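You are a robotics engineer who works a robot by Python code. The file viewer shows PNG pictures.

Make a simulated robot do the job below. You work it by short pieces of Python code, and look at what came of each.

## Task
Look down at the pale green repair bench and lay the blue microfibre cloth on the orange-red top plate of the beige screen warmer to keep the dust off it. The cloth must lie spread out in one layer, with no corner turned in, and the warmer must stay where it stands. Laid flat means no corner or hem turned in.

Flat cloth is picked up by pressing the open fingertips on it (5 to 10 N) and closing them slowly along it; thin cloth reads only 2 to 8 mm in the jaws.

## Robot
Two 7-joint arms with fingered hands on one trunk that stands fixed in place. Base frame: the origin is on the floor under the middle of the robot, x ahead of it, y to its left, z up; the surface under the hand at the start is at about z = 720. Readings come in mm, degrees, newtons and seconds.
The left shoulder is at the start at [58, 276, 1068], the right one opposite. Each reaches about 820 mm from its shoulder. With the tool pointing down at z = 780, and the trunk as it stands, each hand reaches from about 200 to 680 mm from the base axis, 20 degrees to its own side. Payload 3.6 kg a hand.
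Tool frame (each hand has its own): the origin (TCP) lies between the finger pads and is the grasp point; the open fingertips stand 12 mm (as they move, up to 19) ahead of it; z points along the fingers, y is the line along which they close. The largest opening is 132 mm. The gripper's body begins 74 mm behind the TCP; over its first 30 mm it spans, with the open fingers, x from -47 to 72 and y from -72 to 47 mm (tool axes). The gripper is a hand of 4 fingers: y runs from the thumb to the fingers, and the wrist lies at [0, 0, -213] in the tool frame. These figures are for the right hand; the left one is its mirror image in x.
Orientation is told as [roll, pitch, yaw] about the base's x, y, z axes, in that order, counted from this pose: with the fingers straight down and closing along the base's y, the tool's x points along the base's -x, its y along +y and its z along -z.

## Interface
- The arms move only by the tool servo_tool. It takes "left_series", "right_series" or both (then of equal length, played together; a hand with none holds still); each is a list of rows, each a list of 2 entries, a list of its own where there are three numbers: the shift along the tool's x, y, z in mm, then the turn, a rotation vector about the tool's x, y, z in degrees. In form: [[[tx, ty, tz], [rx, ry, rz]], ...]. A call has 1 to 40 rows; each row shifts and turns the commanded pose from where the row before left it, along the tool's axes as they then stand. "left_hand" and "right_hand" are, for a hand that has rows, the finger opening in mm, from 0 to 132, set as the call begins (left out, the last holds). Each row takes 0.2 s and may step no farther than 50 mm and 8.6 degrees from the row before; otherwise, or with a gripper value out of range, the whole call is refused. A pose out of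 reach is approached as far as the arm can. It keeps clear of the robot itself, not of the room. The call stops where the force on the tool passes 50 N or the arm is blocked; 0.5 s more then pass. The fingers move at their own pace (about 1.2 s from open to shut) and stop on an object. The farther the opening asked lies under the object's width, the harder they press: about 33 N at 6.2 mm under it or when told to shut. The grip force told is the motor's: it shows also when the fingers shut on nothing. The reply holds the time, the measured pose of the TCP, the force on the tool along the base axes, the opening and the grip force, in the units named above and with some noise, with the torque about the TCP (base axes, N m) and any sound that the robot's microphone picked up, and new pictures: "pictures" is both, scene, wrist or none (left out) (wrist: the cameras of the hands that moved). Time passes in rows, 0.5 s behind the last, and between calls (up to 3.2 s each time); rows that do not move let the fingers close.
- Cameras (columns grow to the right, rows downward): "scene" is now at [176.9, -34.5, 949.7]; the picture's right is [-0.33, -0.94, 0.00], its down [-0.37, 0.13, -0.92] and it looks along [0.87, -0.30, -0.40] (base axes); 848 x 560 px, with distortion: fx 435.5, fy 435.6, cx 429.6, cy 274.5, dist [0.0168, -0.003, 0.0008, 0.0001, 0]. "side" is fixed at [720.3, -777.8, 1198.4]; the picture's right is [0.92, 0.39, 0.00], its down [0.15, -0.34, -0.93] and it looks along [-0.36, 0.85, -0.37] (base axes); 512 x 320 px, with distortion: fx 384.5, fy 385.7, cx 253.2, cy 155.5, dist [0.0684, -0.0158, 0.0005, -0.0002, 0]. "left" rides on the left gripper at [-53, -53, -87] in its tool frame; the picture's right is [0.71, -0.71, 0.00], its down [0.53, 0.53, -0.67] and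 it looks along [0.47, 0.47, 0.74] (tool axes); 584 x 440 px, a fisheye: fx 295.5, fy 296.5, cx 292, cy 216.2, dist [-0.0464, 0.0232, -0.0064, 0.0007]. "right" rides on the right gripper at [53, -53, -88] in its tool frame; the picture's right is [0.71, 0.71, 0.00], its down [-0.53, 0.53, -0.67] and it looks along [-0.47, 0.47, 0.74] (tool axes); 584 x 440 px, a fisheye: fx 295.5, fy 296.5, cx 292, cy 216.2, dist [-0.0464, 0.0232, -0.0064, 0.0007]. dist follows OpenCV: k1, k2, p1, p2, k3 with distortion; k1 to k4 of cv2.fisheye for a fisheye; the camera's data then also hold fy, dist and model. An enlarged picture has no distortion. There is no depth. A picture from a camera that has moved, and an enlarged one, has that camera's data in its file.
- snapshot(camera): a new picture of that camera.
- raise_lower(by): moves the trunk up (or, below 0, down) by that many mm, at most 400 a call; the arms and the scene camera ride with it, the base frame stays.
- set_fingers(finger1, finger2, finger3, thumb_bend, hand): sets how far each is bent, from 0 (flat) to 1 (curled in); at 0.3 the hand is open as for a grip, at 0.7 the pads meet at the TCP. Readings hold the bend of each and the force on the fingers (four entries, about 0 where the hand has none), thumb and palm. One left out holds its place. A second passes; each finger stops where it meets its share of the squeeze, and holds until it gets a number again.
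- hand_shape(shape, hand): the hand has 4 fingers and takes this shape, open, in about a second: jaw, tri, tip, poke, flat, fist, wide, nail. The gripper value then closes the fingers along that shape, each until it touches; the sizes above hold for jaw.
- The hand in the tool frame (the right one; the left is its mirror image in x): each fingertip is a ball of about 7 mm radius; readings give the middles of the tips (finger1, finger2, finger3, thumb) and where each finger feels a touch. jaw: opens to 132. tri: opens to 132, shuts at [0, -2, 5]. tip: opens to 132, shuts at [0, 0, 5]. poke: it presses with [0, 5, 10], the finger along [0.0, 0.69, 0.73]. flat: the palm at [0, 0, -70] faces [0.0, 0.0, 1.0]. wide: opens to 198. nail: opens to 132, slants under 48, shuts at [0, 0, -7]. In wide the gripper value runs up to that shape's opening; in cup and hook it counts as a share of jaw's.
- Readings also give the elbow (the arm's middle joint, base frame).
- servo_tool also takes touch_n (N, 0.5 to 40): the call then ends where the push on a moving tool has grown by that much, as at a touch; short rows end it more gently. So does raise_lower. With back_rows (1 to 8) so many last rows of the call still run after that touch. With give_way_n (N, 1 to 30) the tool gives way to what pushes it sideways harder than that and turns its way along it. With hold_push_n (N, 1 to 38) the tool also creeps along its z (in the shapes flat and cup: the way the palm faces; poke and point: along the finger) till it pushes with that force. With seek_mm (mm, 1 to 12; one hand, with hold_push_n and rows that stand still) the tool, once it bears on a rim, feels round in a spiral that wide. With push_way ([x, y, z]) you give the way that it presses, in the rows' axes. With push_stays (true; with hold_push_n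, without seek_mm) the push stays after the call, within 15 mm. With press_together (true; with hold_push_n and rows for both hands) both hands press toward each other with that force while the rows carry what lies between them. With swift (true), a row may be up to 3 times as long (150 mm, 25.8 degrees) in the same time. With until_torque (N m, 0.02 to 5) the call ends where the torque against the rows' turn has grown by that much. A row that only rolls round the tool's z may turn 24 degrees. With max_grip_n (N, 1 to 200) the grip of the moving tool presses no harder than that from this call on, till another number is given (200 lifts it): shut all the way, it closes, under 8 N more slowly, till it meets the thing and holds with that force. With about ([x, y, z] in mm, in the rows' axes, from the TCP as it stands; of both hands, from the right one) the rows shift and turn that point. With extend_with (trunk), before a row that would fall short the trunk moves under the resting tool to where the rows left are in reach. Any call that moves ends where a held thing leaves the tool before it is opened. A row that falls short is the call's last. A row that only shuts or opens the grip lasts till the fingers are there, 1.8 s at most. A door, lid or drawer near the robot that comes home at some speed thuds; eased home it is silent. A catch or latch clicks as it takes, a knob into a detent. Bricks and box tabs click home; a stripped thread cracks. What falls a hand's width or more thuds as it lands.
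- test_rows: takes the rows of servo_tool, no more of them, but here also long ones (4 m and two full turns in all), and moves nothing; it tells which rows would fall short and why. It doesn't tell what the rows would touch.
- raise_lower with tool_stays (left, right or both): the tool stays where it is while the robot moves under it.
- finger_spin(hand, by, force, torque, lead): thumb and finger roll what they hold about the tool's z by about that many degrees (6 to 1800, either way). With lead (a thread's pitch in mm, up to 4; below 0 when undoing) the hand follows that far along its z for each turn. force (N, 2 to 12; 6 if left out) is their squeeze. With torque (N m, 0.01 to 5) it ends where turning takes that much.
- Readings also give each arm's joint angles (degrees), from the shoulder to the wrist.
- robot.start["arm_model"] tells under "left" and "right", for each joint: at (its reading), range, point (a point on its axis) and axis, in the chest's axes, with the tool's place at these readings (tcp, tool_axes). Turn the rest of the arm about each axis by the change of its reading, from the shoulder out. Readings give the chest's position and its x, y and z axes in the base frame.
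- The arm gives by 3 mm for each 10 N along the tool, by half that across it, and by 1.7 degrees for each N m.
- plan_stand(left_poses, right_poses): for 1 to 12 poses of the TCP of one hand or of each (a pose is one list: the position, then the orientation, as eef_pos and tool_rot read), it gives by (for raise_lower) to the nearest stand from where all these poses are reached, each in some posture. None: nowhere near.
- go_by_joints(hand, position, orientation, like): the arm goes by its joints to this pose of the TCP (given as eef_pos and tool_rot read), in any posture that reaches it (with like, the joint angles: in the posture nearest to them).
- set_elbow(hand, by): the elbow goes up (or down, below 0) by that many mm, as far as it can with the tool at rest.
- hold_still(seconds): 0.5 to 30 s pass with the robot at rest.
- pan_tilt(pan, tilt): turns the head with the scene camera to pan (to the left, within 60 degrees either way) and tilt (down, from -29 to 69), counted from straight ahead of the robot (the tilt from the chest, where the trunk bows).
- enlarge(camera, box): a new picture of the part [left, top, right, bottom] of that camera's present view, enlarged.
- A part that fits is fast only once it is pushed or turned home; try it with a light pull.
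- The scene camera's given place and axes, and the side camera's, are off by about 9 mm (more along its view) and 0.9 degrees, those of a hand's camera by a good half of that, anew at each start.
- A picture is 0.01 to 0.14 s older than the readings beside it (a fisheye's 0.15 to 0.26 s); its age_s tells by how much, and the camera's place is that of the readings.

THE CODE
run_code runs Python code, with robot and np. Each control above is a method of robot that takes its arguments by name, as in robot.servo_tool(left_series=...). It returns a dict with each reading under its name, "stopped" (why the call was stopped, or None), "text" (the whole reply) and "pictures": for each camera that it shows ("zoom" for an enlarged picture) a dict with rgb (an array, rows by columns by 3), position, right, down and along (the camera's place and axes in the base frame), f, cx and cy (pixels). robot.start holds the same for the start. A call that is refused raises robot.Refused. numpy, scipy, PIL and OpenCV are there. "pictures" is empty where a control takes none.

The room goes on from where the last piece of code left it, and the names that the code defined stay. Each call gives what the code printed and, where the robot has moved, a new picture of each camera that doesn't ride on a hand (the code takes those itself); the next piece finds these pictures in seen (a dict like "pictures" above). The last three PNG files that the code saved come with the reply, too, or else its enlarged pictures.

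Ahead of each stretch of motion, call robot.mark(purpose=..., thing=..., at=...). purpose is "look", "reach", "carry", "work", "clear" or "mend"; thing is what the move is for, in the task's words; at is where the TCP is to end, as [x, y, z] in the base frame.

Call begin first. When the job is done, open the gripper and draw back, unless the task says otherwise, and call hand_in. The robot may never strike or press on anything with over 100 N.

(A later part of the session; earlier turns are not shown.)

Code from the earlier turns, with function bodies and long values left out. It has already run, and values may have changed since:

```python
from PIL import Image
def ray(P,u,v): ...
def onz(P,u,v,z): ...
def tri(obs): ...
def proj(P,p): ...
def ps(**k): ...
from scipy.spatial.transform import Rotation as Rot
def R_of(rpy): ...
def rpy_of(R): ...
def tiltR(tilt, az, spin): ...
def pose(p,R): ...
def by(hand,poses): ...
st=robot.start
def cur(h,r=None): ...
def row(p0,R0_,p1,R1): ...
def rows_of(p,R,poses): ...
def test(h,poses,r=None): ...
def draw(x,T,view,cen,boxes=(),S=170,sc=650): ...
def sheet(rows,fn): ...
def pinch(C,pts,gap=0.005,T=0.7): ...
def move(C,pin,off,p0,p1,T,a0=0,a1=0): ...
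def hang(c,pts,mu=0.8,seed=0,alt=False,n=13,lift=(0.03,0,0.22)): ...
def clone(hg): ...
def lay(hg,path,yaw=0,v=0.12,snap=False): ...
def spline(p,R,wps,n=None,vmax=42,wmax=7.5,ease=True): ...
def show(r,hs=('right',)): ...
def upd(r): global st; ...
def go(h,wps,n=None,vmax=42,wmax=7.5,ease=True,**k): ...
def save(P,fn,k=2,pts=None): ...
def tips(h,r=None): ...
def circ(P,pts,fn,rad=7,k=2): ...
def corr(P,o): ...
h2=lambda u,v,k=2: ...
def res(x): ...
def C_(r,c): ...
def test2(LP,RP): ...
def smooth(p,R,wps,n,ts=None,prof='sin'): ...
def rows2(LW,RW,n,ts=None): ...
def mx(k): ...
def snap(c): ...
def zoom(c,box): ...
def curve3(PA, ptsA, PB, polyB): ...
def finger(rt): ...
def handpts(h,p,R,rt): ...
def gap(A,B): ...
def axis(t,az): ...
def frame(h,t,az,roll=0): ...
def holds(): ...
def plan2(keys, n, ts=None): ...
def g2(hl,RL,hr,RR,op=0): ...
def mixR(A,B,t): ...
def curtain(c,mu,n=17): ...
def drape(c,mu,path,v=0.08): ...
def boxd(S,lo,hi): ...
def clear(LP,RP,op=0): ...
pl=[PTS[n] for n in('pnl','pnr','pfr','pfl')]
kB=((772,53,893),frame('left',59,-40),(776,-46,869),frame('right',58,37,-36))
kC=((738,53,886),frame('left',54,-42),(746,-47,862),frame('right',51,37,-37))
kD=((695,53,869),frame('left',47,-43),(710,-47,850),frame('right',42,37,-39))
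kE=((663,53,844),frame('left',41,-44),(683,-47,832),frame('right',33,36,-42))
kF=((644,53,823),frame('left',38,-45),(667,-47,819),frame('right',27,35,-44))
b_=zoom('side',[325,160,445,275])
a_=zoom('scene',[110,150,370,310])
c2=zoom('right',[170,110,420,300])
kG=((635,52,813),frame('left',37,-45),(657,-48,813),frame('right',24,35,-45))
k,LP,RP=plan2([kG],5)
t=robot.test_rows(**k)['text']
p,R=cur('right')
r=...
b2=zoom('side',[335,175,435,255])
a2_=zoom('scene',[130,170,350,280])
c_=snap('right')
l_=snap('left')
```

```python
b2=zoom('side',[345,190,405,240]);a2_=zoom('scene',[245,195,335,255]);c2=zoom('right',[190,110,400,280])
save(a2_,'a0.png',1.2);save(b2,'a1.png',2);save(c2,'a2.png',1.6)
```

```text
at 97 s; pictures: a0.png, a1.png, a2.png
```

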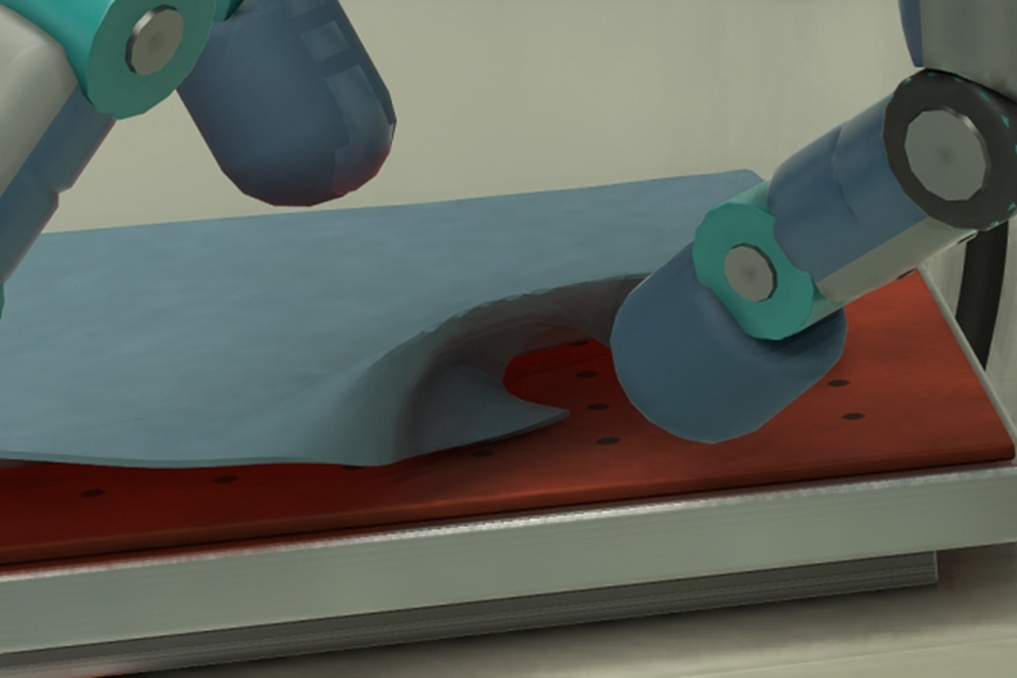

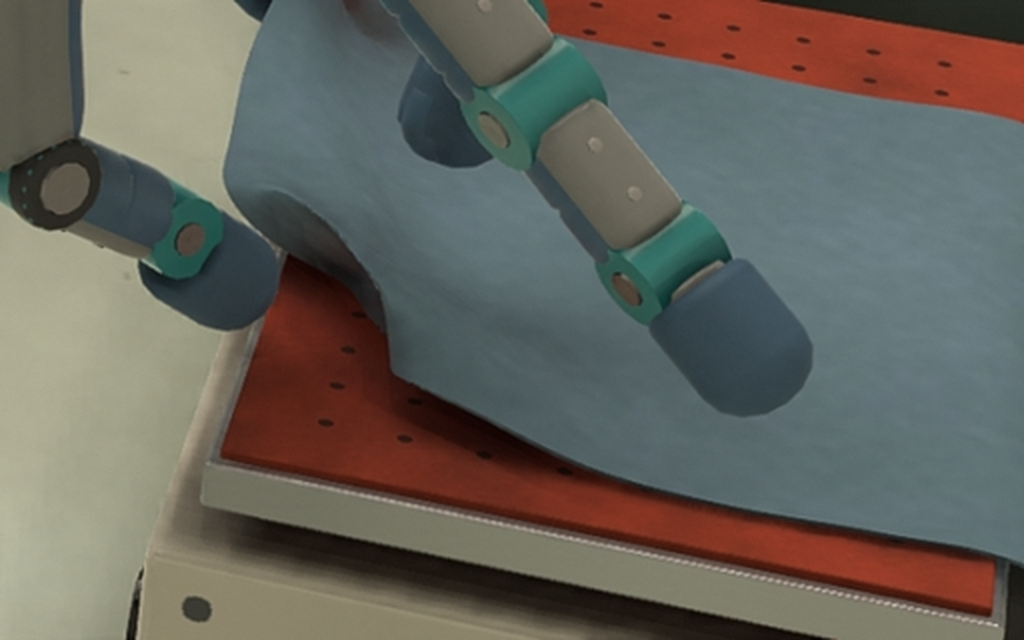

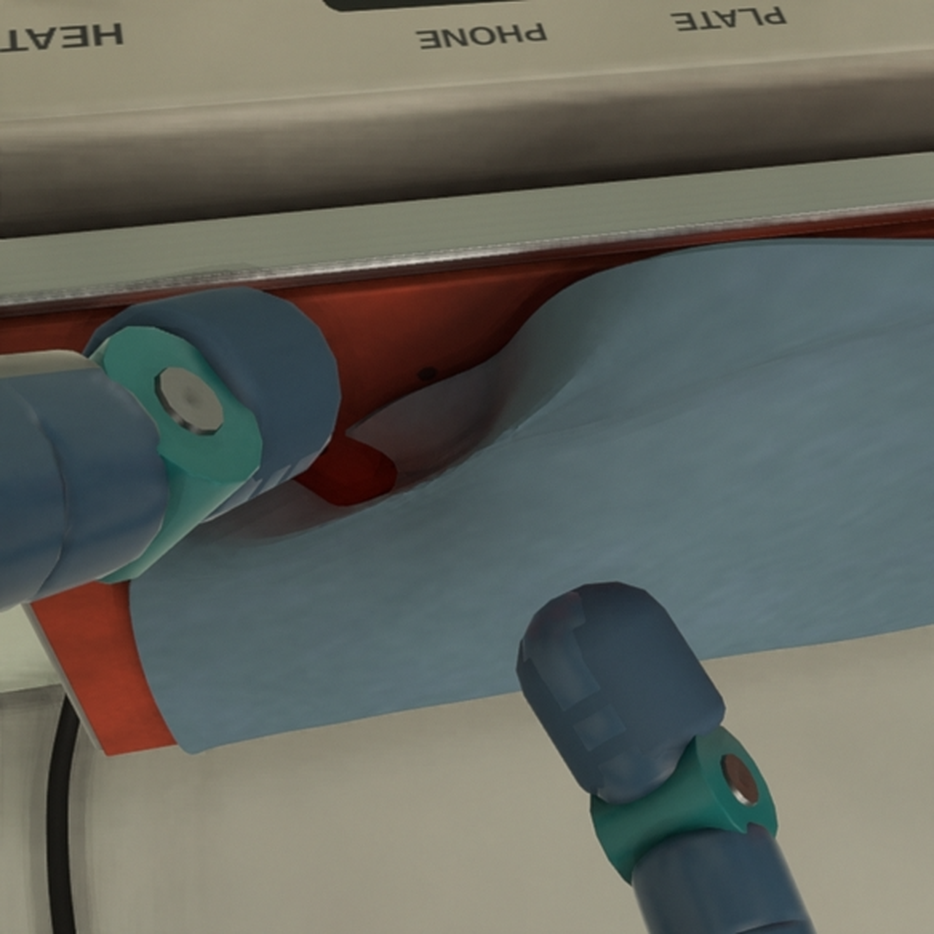

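```python
print('tip',tri([(a2_,*h2(568,412,1.2)),(c2,*h2(346,431,1.6))]),onz(a2_,*h2(568,412,1.2),795).round(1),onz(c2,*h2(346,431,1.6),795).round(1))
print('near edge');NE=curve3(a2_,[h2(*x,1.2) for x in [(525,428),(480,441),(440,450),(400,459),(350,464),(280,463),(150,465)]],c2,[h2(*x,1.6) for x in [(346,431),(400,397),(450,376),(495,355),(530,312),(580,277),(660,254),(760,240),(930,242)]])
print('right edge');RE=curve3(a2_,[h2(*x,1.2) for x in [(530,404),(506,385),(512,358),(560,345),(600,341)]],c2,[h2(*x,1.6) for x in [(346,431),(380,455),(396,472),(388,493),(345,505),(300,482)]])
print('lip');LI=curve3(b2,[h2(*x) for x in [(255,192),(295,198),(335,232),(368,272),(385,310),(392,372)]],c2,[h2(*x,1.6) for x in [(560,395),(500,440),(440,476),(380,505),(300,535),(240,541),(190,530)]])
print('thumb',tips('right')[3].round(1),proj(a2_,tips('right')[3])*1.2,proj(b2,tips('right')[3])*2,proj(c2,tips('right')[3])*1.6)
edge=[[643.1,y,793.5] for y in range(-100,0,10)]
save(a2_,'a0.png',1.2,pts=edge+[tips('right')[3]]);save(c2,'a2.png',1.6,pts=edge+[tips('right')[3]]);save(b2,'a1.png',2,pts=edge+[tips('right')[3]]+list(NE))
```

```text
tip (array([670.6, -58.8, 794.1]), [1.6, 1.6]) [665.3 -60.1 795. ] [670.5 -57.4 795. ]
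near edge
(array([678.1, -56.4, 789.8]), [0.1, 0.1])
(array([672.2, -51.6, 790.8]), [0.0, 0.0])
(array([669.7, -47.7, 791. ]), [0.1, 0.1])
(array([666.5, -43.6, 791.5]), [0.0, 0.0])
(array([653.6, -38.9, 795.5]), [0.0, 0.0])
(array([642.1, -32.6, 799.8]), [0.0, 0.0])
(array([638.5, -21.6, 801.8]), [0.1, 0.1])
right edge
(array([672.5, -56.8, 794. ]), [0.0, 0.0])
(array([672.9, -54.8, 796.1]), [0.0, 0.0])
(array([666.5, -55.4, 800.7]), [0.0, 0.0])
(array([678. , -60.6, 798.3]), [0.1, 0.1])
(array([671.3, -63.8, 800.4]), [0.4, 0.4])
lip
(array([640.4, -73. , 824. ]), [0.0, 0.0])
(array([646.1, -68.1, 821.7]), [0.0, 0.0])
(array([652.8, -69.5, 817.7]), [0.0, 0.0])
(array([658.7, -72.7, 813.6]), [0.0, 0.0])
(array([662.3, -75.8, 809.7]), [0.4, 0.4])
(array([666.4, -77.6, 803.7]), [3.9, 3.9])
thumb [639.  -67.1 810.7] [[648.08161695 324.57495816]] [[242.714248   246.65301335]] [[265.82830144 379.08563797]]
at 97 s; pictures: a0.png, a2.png, a1.png
```

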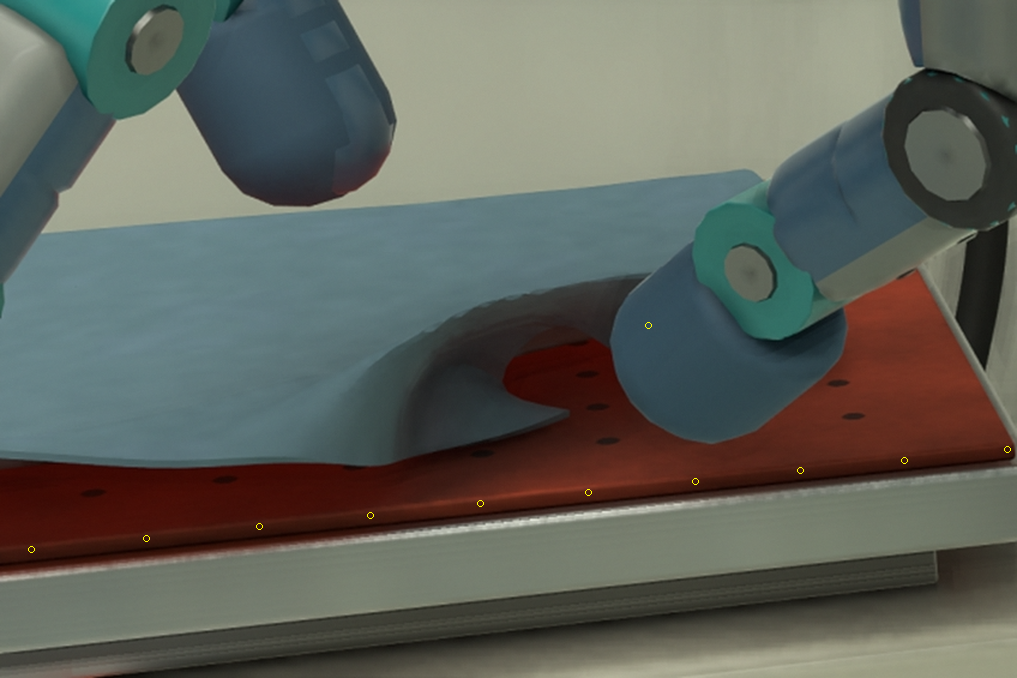

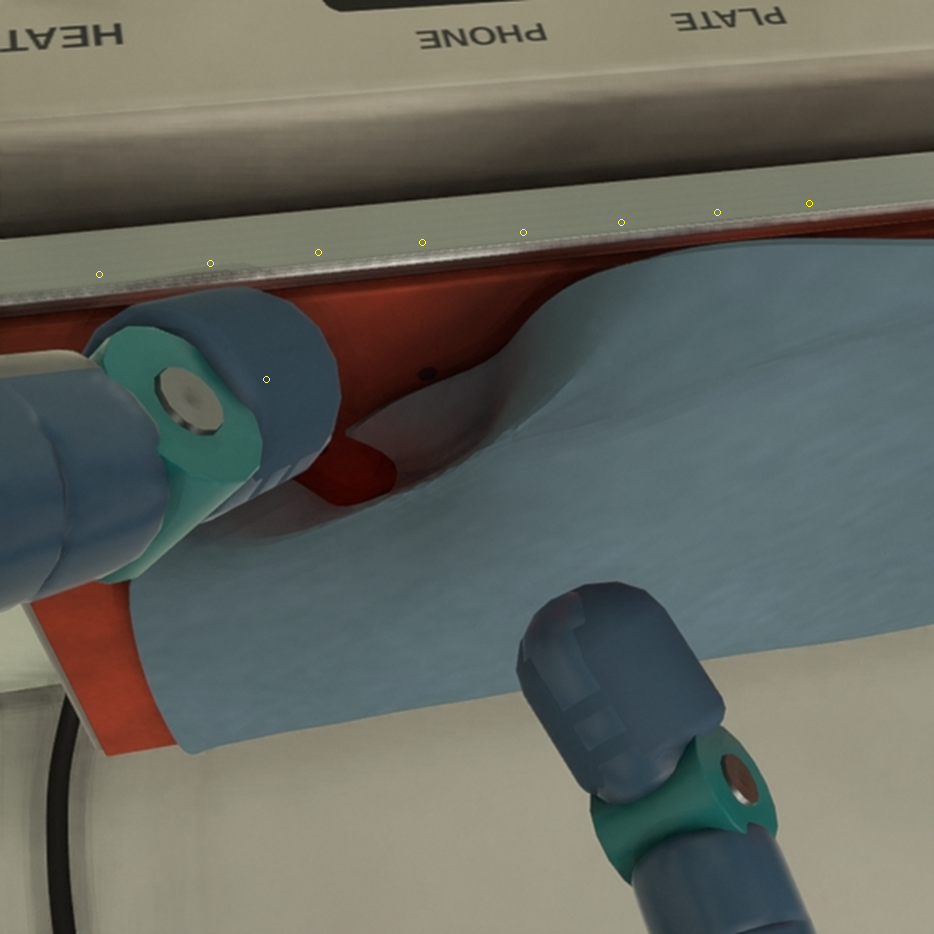

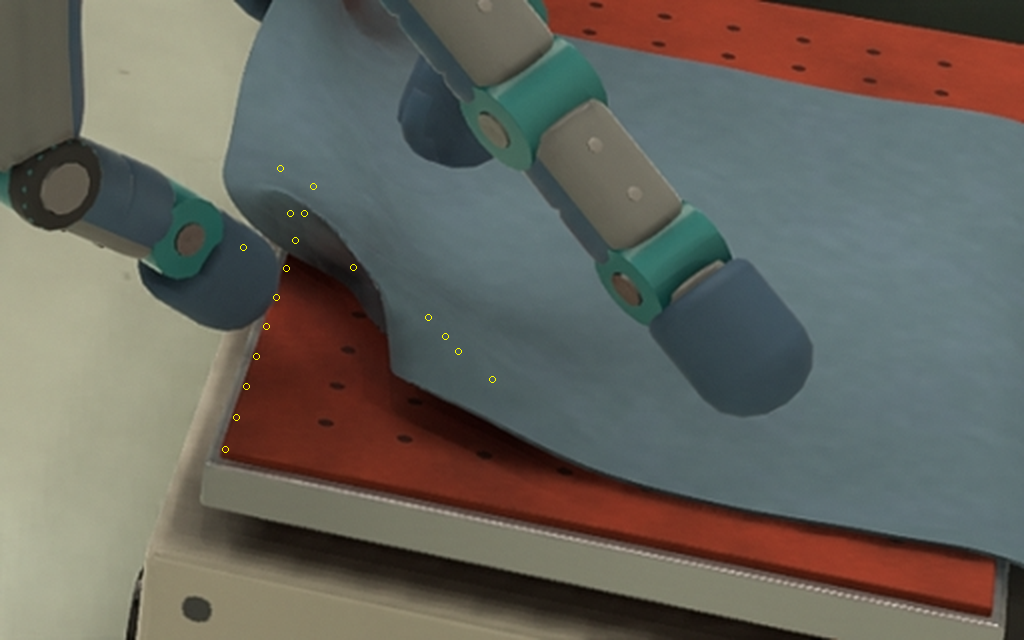

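```python
T=tips('right');print('f2 in scene',proj(a2_,T[1])*1.2,'side',proj(b2,T[1])*2,'f3 side',proj(b2,T[2])*2)
# plate height as the hand camera sees it: front edge of the red plate and its near right corner
c_=snap('right');save(c_,'a2.png',2)
for z in (794,796,798,800):
    print(z,'edge',[onz(c2,*h2(u,v,1.6),z)[:2].round(1) for u,v in((20,327),(450,277),(900,226))],'rear',onz(c2,*h2(105,755,1.6),z)[:2].round(1),'tip',onz(c2,*h2(346,431,1.6),z)[:2].round(1),'near edge',[onz(c2,*h2(u,v,1.6),z)[:2].round(1) for u,v in((400,397),(450,376))])
TH=np.array([0.6,-22.3,4.3]);pl_,Rl_=cur('left');HLp=handpts('left',pl_,Rl_,[9]*4);R_now=cur('right')[1]
for yaw in (0,10,20,30):
    Rn=Rot.from_euler('z',yaw,degrees=True).as_matrix()@R_now
    for th in [(661,-50,804)]:
        p=np.array(th)-Rn@TH;print(yaw,'gap',gap(HLp,handpts('right',p,Rn,[96,22,96,22])).round(),'tips',(p+np.array(st['right_fingertips'])@Rn.T).round().tolist(),test('right',[(p,Rn)])['text'][:70])
```

```text
f2 in scene [[285.94726966 103.03226301]] side [[454.32178623  99.75445579]] f3 side [[762.65251321 345.79987554]]
794 edge [array([648.5, -88.2]), array([647.8, -47.1]), array([647.2,   1.8])] rear [760.8 -99.1] tip [672.  -57.3] near edge [array([666.7, -51.2]), array([663.9, -45.7])]
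796 edge [array([646.2, -87.8]), array([645.5, -47.7]), array([ 6.45e+02, -1.00e-01])] rear [755.6 -98.4] tip [669.1 -57.6] near edge [array([663.9, -51.7]), array([661.2, -46.3])]
798 edge [array([643.9, -87.3]), array([643.2, -48.3]), array([642.7,  -2. ])] rear [750.4 -97.7] tip [666.2 -58. ] near edge [array([661.1, -52.2]), array([658.5, -47. ])]
800 edge [array([641.6, -86.9]), array([641. , -48.9]), array([640.4,  -3.9])] rear [745.2 -97. ] tip [663.3 -58.4] near edge [array([658.4, -52.7]), array([655.8, -47.6])]
0 gap -0.0 tips [[601.0, 28.0, 817.0], [688.0, -21.0, 821.0], [739.0, -104.0, 833.0], [661.0, -50.0, 804.0]] every row is in reach
right fingertips at the last pose, as now bent (
10 gap 14.0 tips [[589.0, 16.0, 817.0], [683.0, -16.0, 821.0], [747.0, -90.0, 833.0], [661.0, -50.0, 804.0]] every row is in reach
right fingertips at the last pose, as now bent (
20 gap 28.0 tips [[578.0, 3.0, 817.0], [676.0, -13.0, 821.0], [753.0, -74.0, 833.0], [661.0, -50.0, 804.0]] every row is in reach
right fingertips at the last pose, as now bent (
30 gap 34.0 tips [[570.0, -13.0, 817.0], [670.0, -11.0, 821.0], [756.0, -58.0, 833.0], [661.0, -50.0, 804.0]] every row is in reach
right fingertips at the last pose, as now bent (
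at 100 s; pictures: scene, side, a2.png
```

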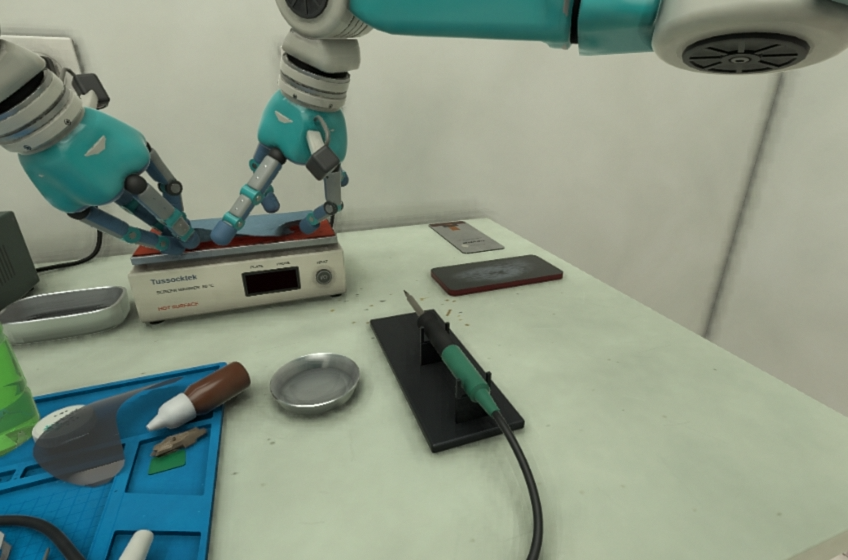

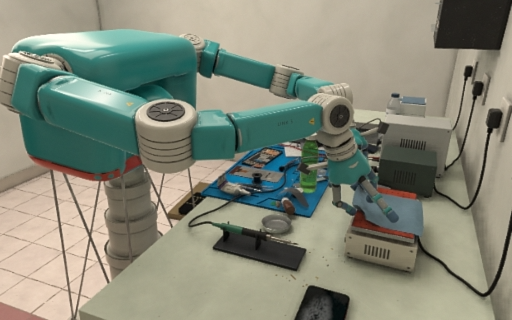

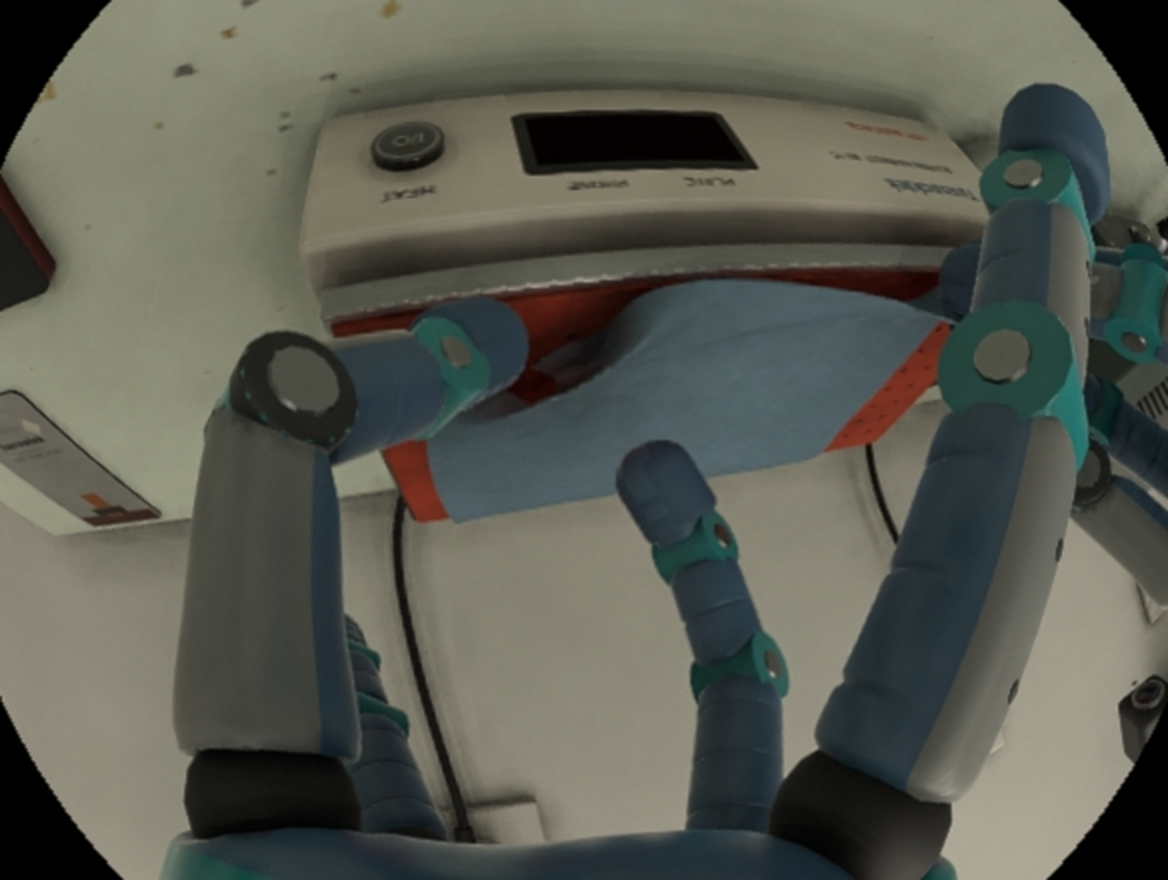

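```python
def thumbposes(lst):
    return [(np.array(q[:3],float)-(Rot.from_euler('z',q[3],degrees=True).as_matrix()@R_now)@TH,Rot.from_euler('z',q[3],degrees=True).as_matrix()@R_now) for q in lst]
poses=thumbposes([(640.5,-66.5,809.7,2),(643,-65.5,808.3,5),(646,-64,807.2,8),(649.5,-62,806.7,11),(653,-59.5,806.5,13),(656.5,-57,806.5,14),(660,-54.5,806.5,14),(662.5,-52.7,806.4,14),(664,-51.5,806,14),(664,-51.5,804.7,14),(664,-51.5,803.4,14),(664,-51.5,802.1,14),(664,-51.5,800.8,14),(664,-51.5,799.5,14)])
print([int(gap(HLp,handpts('right',p,Rn,[96,22,96,22]))) for p,Rn in poses])
k=dict(right_series=rows_of(*cur('right'),poses));print(mx(k),robot.test_rows(**k)['text'][:60])
robot.mark(purpose='mend',thing='tucked corner of the blue microfibre cloth',at=[float(x) for x in poses[-4][0]])
r=upd(robot.servo_tool(**k,touch_n=2.5));show(r);print(tips('right').round(1))
def look():
    global b2,a2_,c2
    b2=zoom('side',[340,185,410,243]);a2_=zoom('scene',[235,190,340,260]);c2=zoom('right',[170,90,420,290])
    save(a2_,'a0.png',1.2);save(b2,'a1.png',2);save(c2,'a2.png',1.5)
look()
```

```text
[20, 23, 26, 27, 27, 25, 22, 20, 18, 19, 19, 20, 20, 21]
{'right_series': array([4.3, 3. ])} every row is in reach
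right fingertips at the last pose, as 
stopped stopped in row 14 (right hand): the force on the tool changed by as much as was asked; the commanded pose now lies on the row's line, as far along as the tool got t 103.3
right {'eef_pos': [672.8, -34.8, 816.9], 'tool_rot': [23.3, -5.1, -29.5], 'wrist_force': [0.7, -0.4, 1.4], 'wrist_torque': [-0.01, -0.02, 0.01], 'grip_width': 29.8, 'grip_force': 0.0, 'shape': 'tip', 'bend': [0.05, 0.61, 0.05, 0.61], 'finger forces': [0.0, 0.0, 0.0, 0.0, 0.1, 0.0], 'fingertips': [[96.1, 0.4, -9.3], [-0.4, 21.2, 4.3], [-95.6, -0.6, -9.3], [0.4, -21.8, 5.1]], 'joint angles': [84.8, 15.7, -57.0, 38.2, 76.9, -68.4, -26.1], 'elbow': [367.3, -250.1, 1014.1]}
[[587.2   9.8 817. ]
 [683.2 -16.4 821.4]
 [753.  -85.  833.7]
 [664.6 -50.9 803.6]]
at 104 s; pictures: scene, side, a0.png, a1.png, a2.png
```

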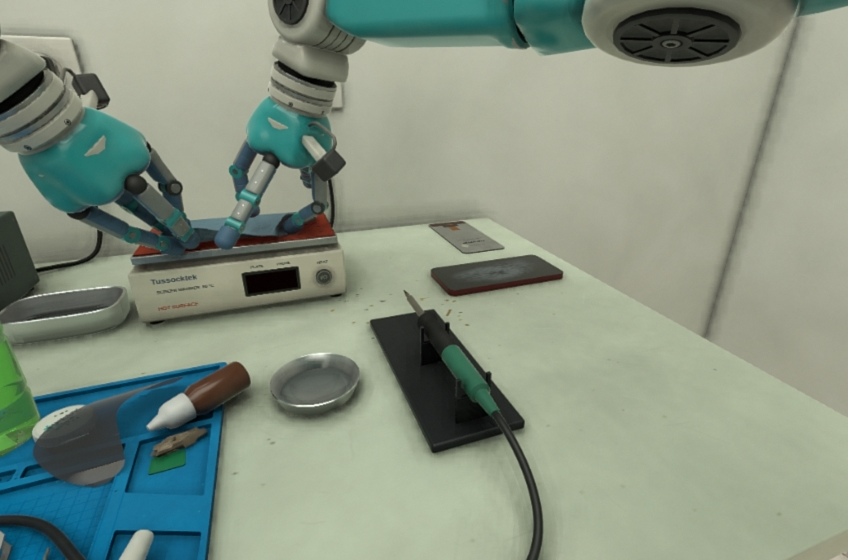

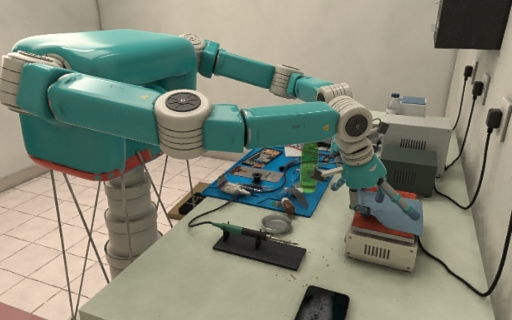

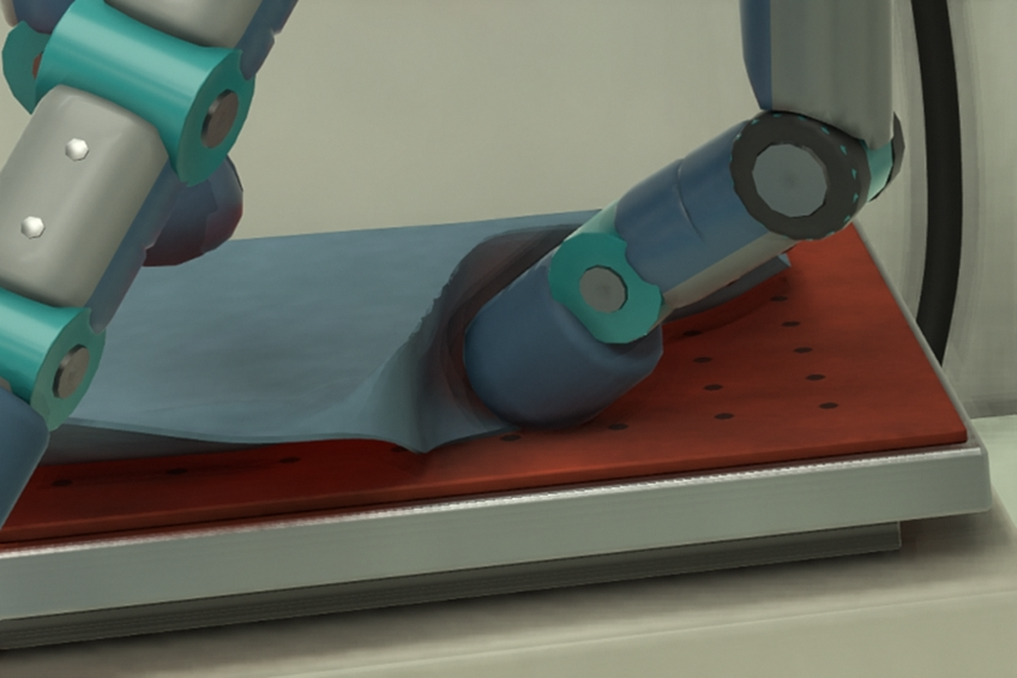

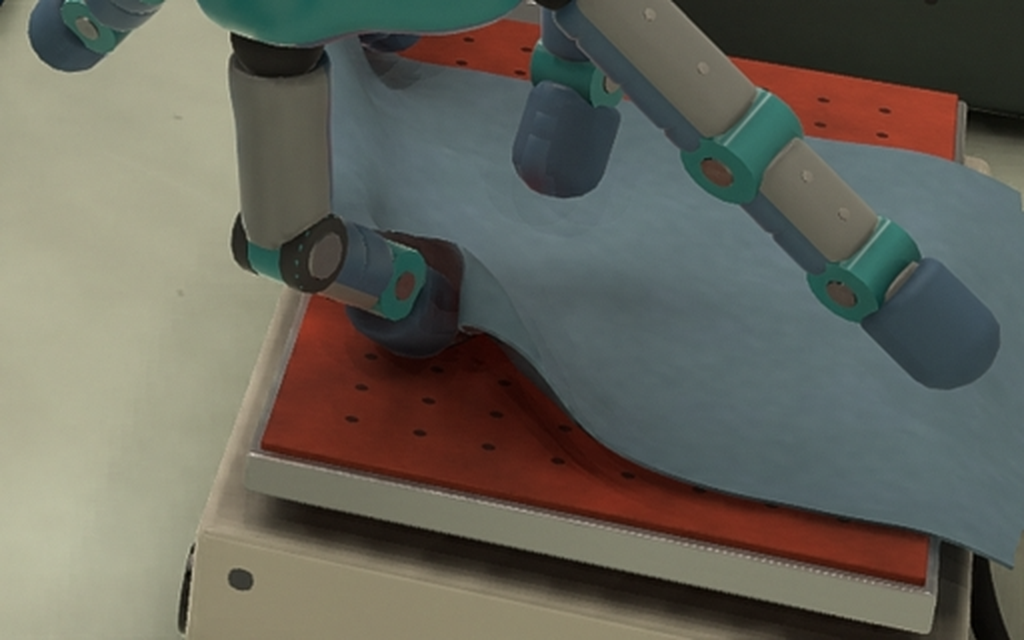

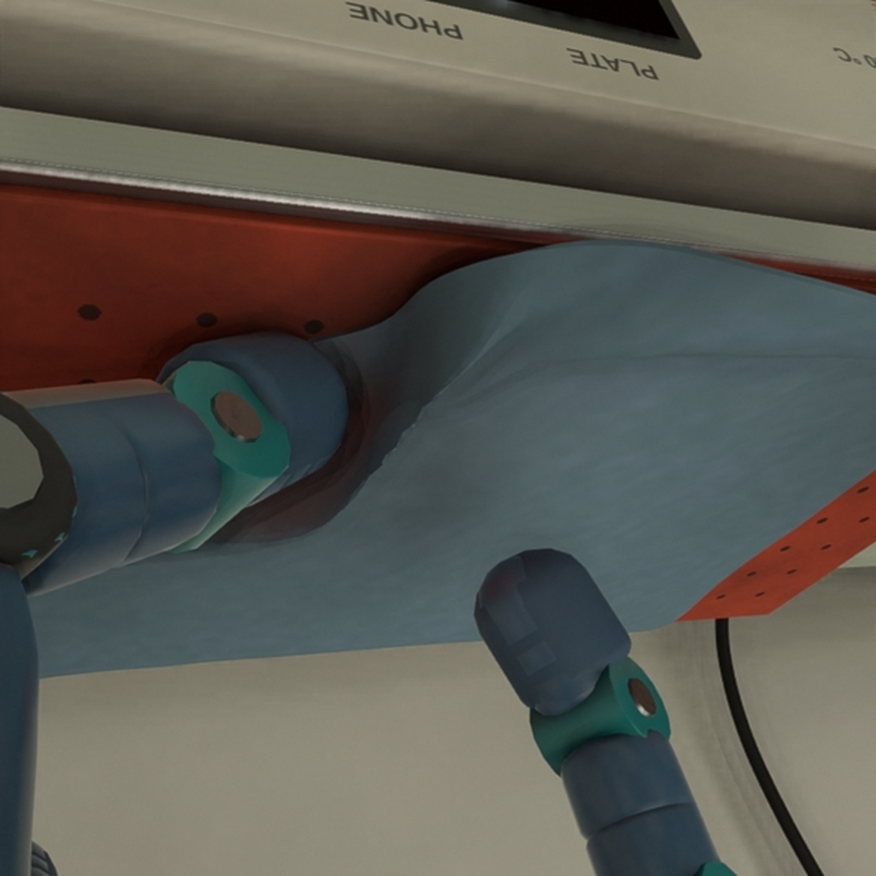

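```python
p,R=cur('right');d=np.array([644.,-65.5,0])-tips('right')[3]*[1,1,0];print(d)
fr=[0.04,0.13,0.26,0.41,0.56,0.71,0.84,0.94,1]
poses=[(p+d*f,R) for f in fr]
robot.mark(purpose='mend',thing='tucked corner of the blue microfibre cloth',at=[float(x) for x in p+d])
r=upd(robot.servo_tool(right_series=rows_of(p,R,poses),hold_push_n=2.5,push_way=[float(x) for x in R.T@[0,0,-1]]));show(r);print(tips('right').round(1))
look()
```

```text
[-20.61677972 -14.64307218   0.        ]
stopped None t 106.0
right {'eef_pos': [653.0, -50.0, 817.3], 'tool_rot': [23.3, -5.1, -29.5], 'wrist_force': [1.4, 1.4, 1.9], 'wrist_torque': [-0.01, -0.01, 0.02], 'grip_width': 31.0, 'grip_force': 0.0, 'shape': 'tip', 'bend': [0.05, 0.61, 0.05, 0.6], 'finger forces': [0.0, 0.0, 0.0, 0.0, 0.0, 0.0], 'fingertips': [[96.1, 0.4, -9.3], [-0.4, 21.2, 4.3], [-95.6, -0.6, -9.3], [-0.8, -21.9, 4.9]], 'joint angles': [80.9, 22.5, -57.5, 53.2, 75.0, -70.0, -18.7], 'elbow': [368.4, -294.5, 1003.2]}
[[ 567.4   -5.4  817.4]
 [ 663.4  -31.6  821.8]
 [ 733.2 -100.2  834.1]
 [ 645.8  -66.8  804.3]]
at 106 s; pictures: scene, side, a0.png, a1.png, a2.png
```

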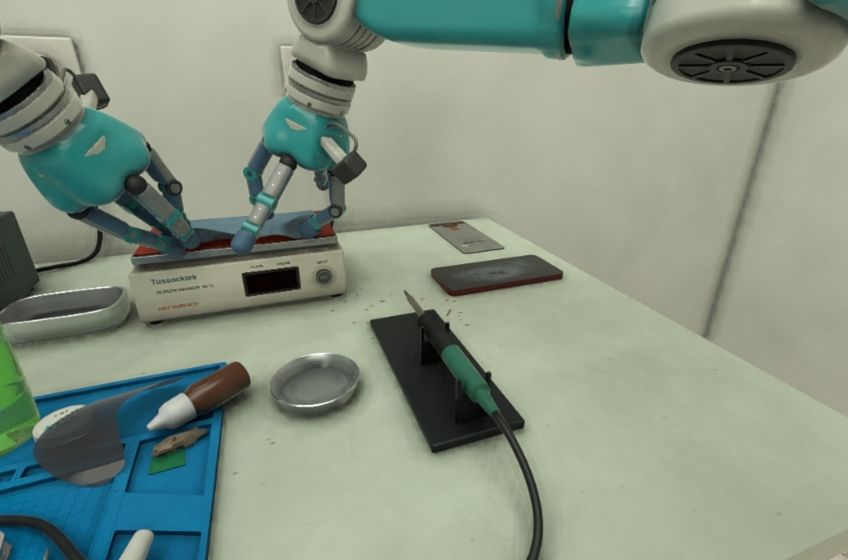

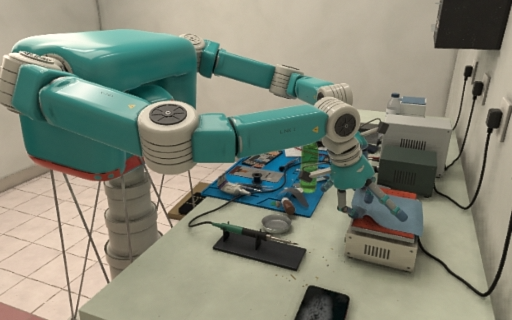

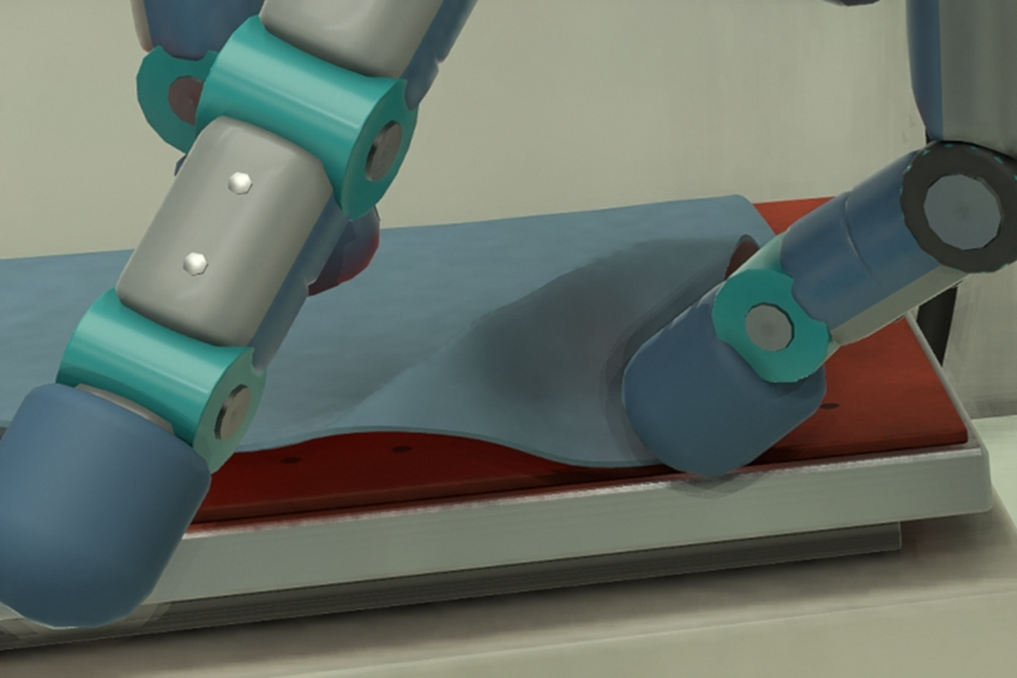

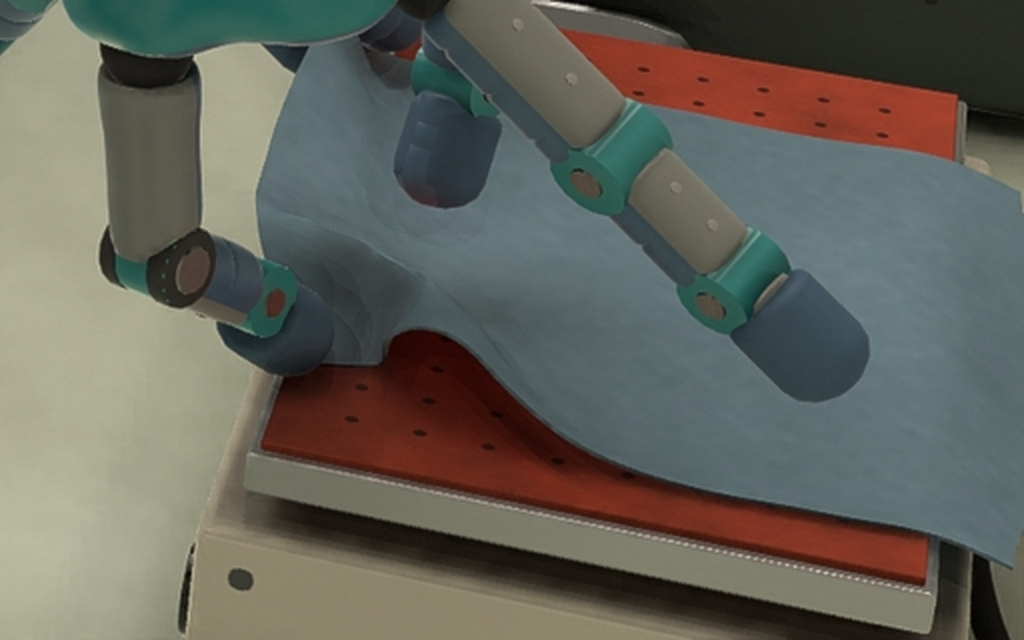

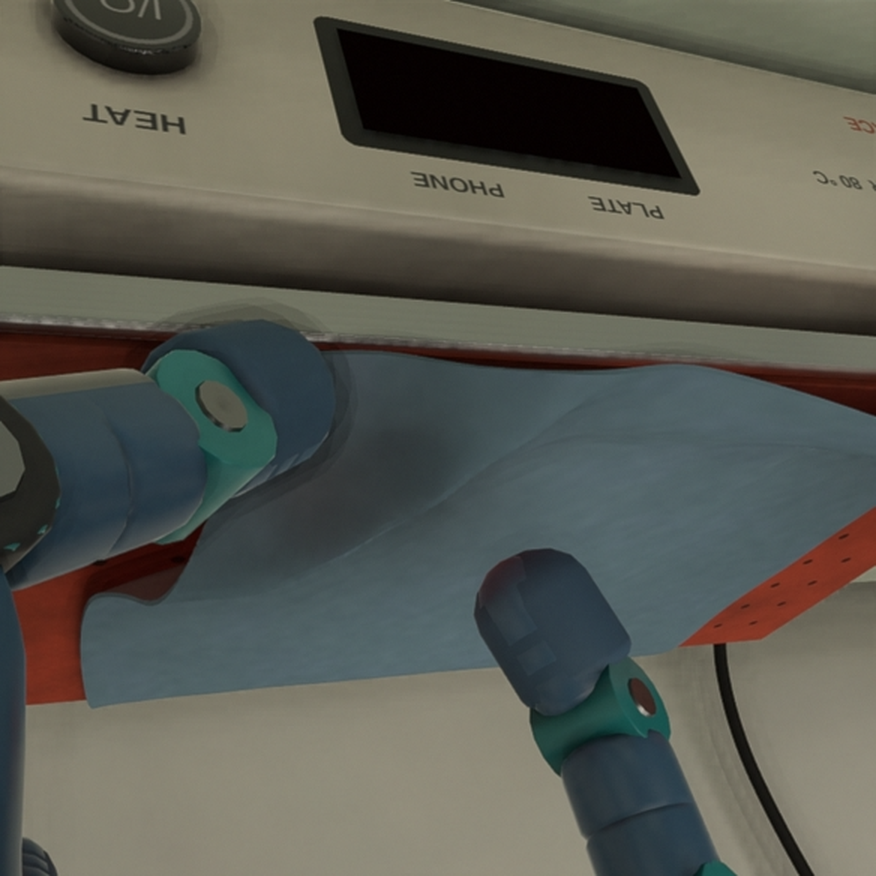

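```python
p,R=cur('right')
offs=[(-2,-1,-0.3),(-4.5,-2.2,-0.9),(-7.5,-3.5,-2),(-11,-5,-2.6),(-17,-8,-0.5),(-24,-12,6),(-30,-16,15),(-34,-19,23),(-35,-20,26)]
poses=[(p+np.array(o),R) for o in offs]
robot.mark(purpose='mend',thing='tucked corner of the blue microfibre cloth',at=[float(x) for x in poses[-1][0]])
r=upd(robot.servo_tool(right_series=rows_of(p,R,poses)));show(r)
b2=zoom('side',[335,175,435,255]);a2_=zoom('scene',[130,180,350,290]);c_=snap('right');l_=snap('left')
save(a2_,'a0.png',1.3);save(b2,'a1.png',2)
Image.fromarray(np.hstack([l_['rgb'],c_['rgb']])).resize((1752,660),Image.LANCZOS).save('a2.png')
```

```text
stopped None t 108.7
right {'eef_pos': [616.5, -71.8, 843.2], 'tool_rot': [23.3, -5.1, -29.5], 'wrist_force': [0.3, -0.3, 0.0], 'wrist_torque': [-0.02, -0.01, 0.01], 'grip_width': 30.4, 'grip_force': 0.0, 'shape': 'tip', 'bend': [0.05, 0.61, 0.05, 0.61], 'finger forces': [0.0, 0.1, 0.1, 0.0, 0.1, 0.0], 'fingertips': [[96.1, 0.4, -9.3], [-0.4, 21.2, 4.3], [-95.6, -0.6, -9.3], [-0.3, -21.6, 5.8]], 'joint angles': [78.3, 31.4, -56.2, 71.3, 74.3, -74.3, -9.8], 'elbow': [361.8, -341.6, 1004.3]}
at 109 s; pictures: scene, side, a0.png, a1.png, a2.png
```

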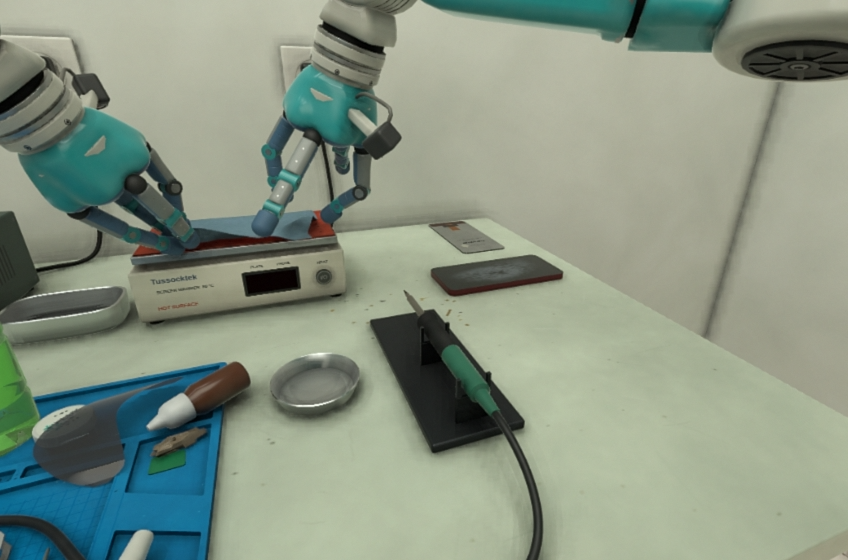

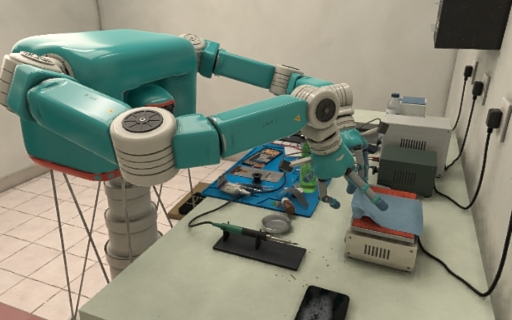

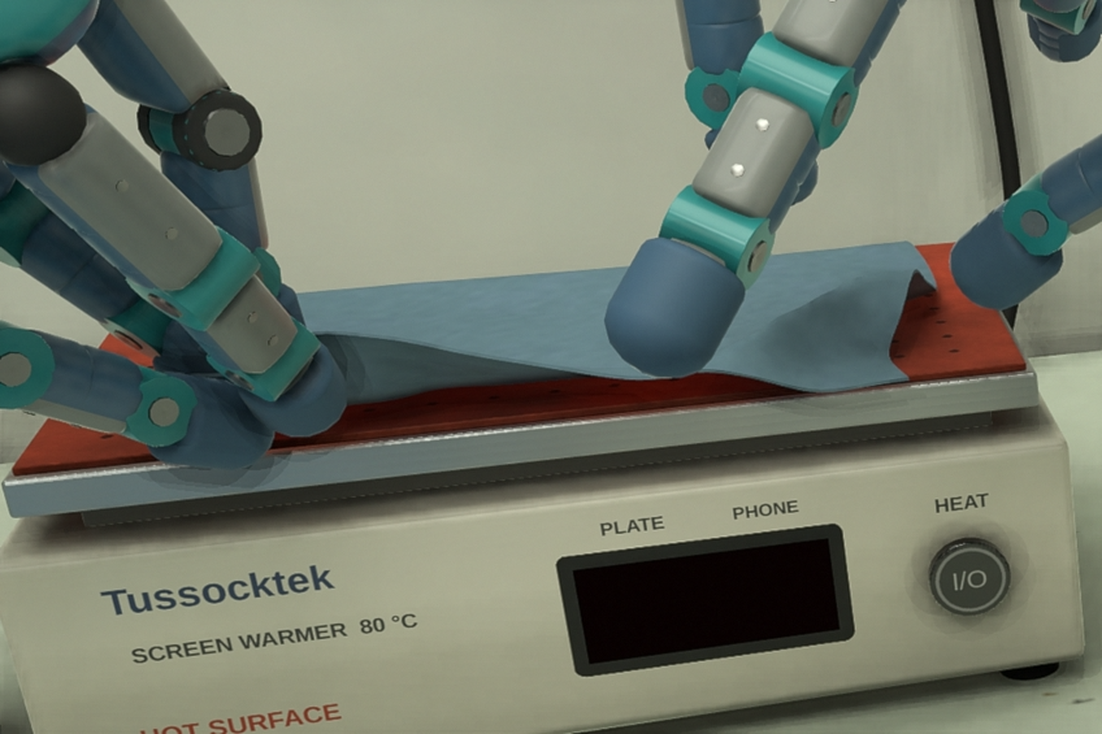

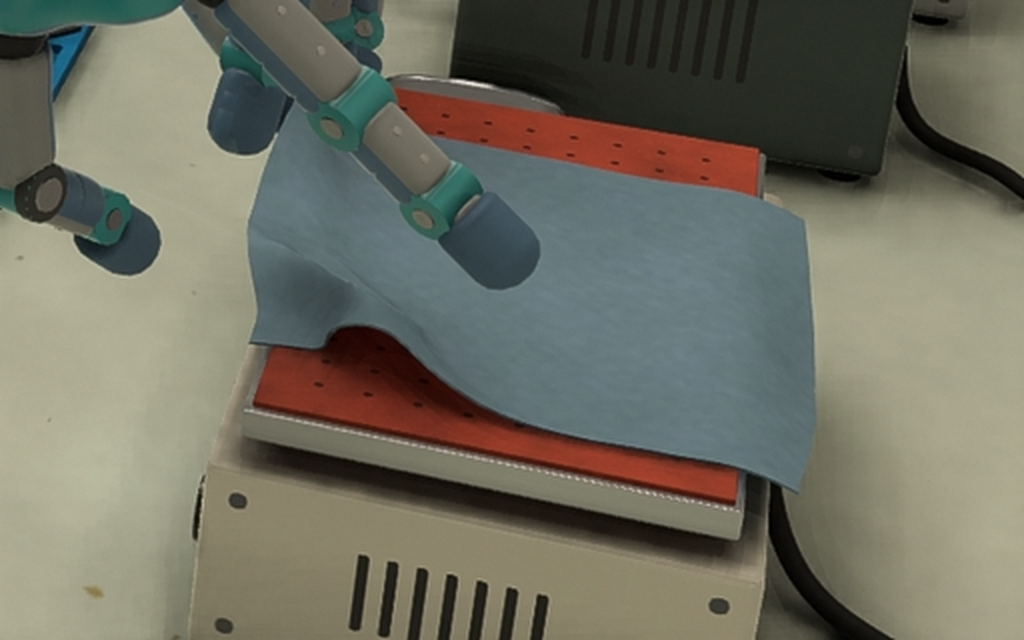

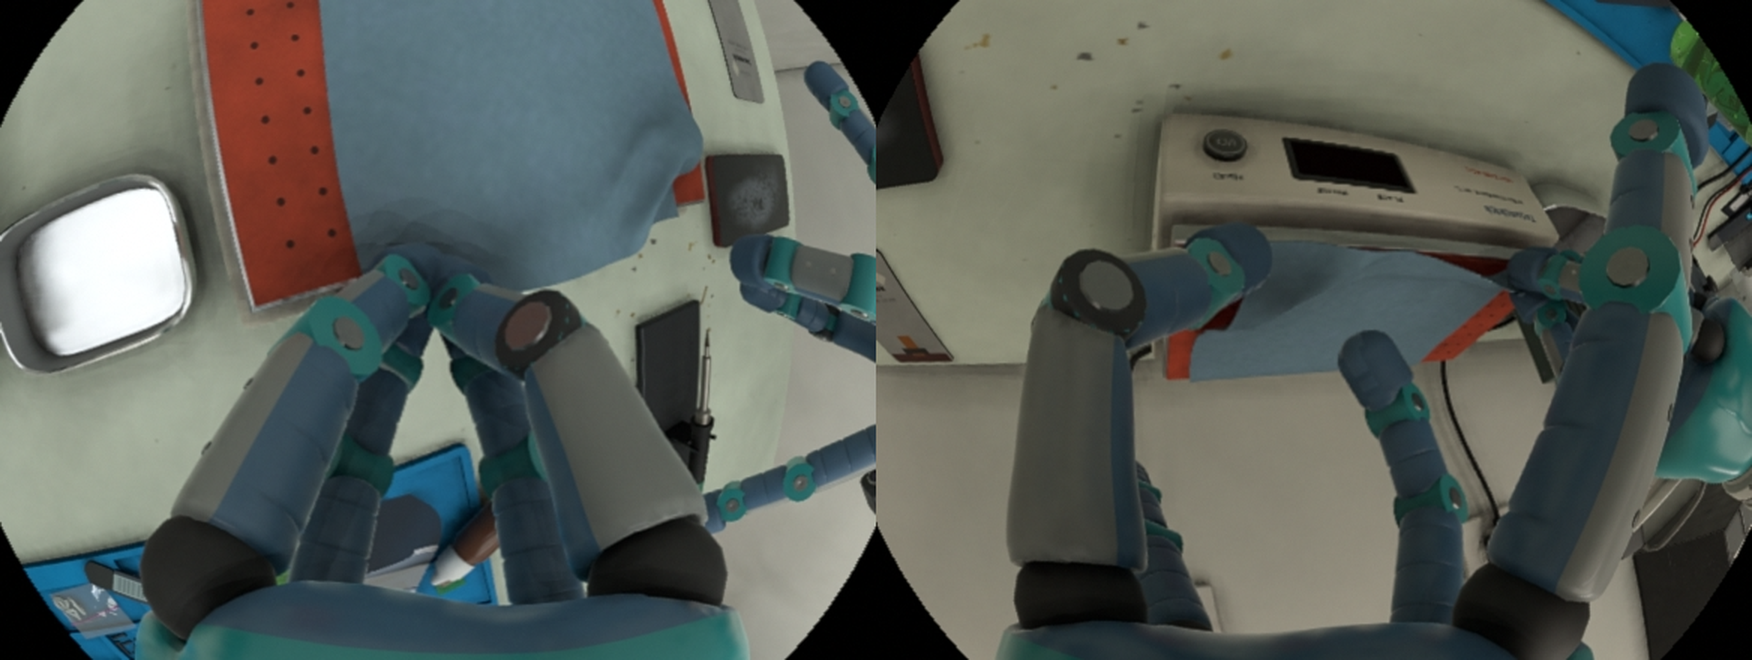

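```python
print('tip',tri([(a2_,*h2(908,380,1.3)),(b2,*h2(250,342))]),'foot',tri([(a2_,*h2(891,355,1.3)),(b2,*h2(322,347))]),'apex',tri([(a2_,*h2(917,270,1.3)),(b2,*h2(365,327))]))
print('end',onz(b2,*h2(505,414),794).round(1),'FR',onz(b2,*h2(800,491),786).round(1))
b2=zoom('side',[345,190,405,240]);a2_=zoom('scene',[255,195,345,255])
tg=[[660,-64,794.5],[643,-70,794.5]]
save(a2_,'a0.png',1.2,pts=tg);save(b2,'a1.png',2,pts=tg)
```

```text
tip (array([637.3, -74.5, 795. ]), [0.0, 0.0]) foot (array([654.5, -72.6, 796. ]), [0.4, 0.4]) apex (array([665.3, -81.7, 810.6]), [0.9, 0.9])
end [700.1 -83.3 794. ] FR [767.9 -78.1 786. ]
at 113 s; pictures: a0.png, a1.png
```

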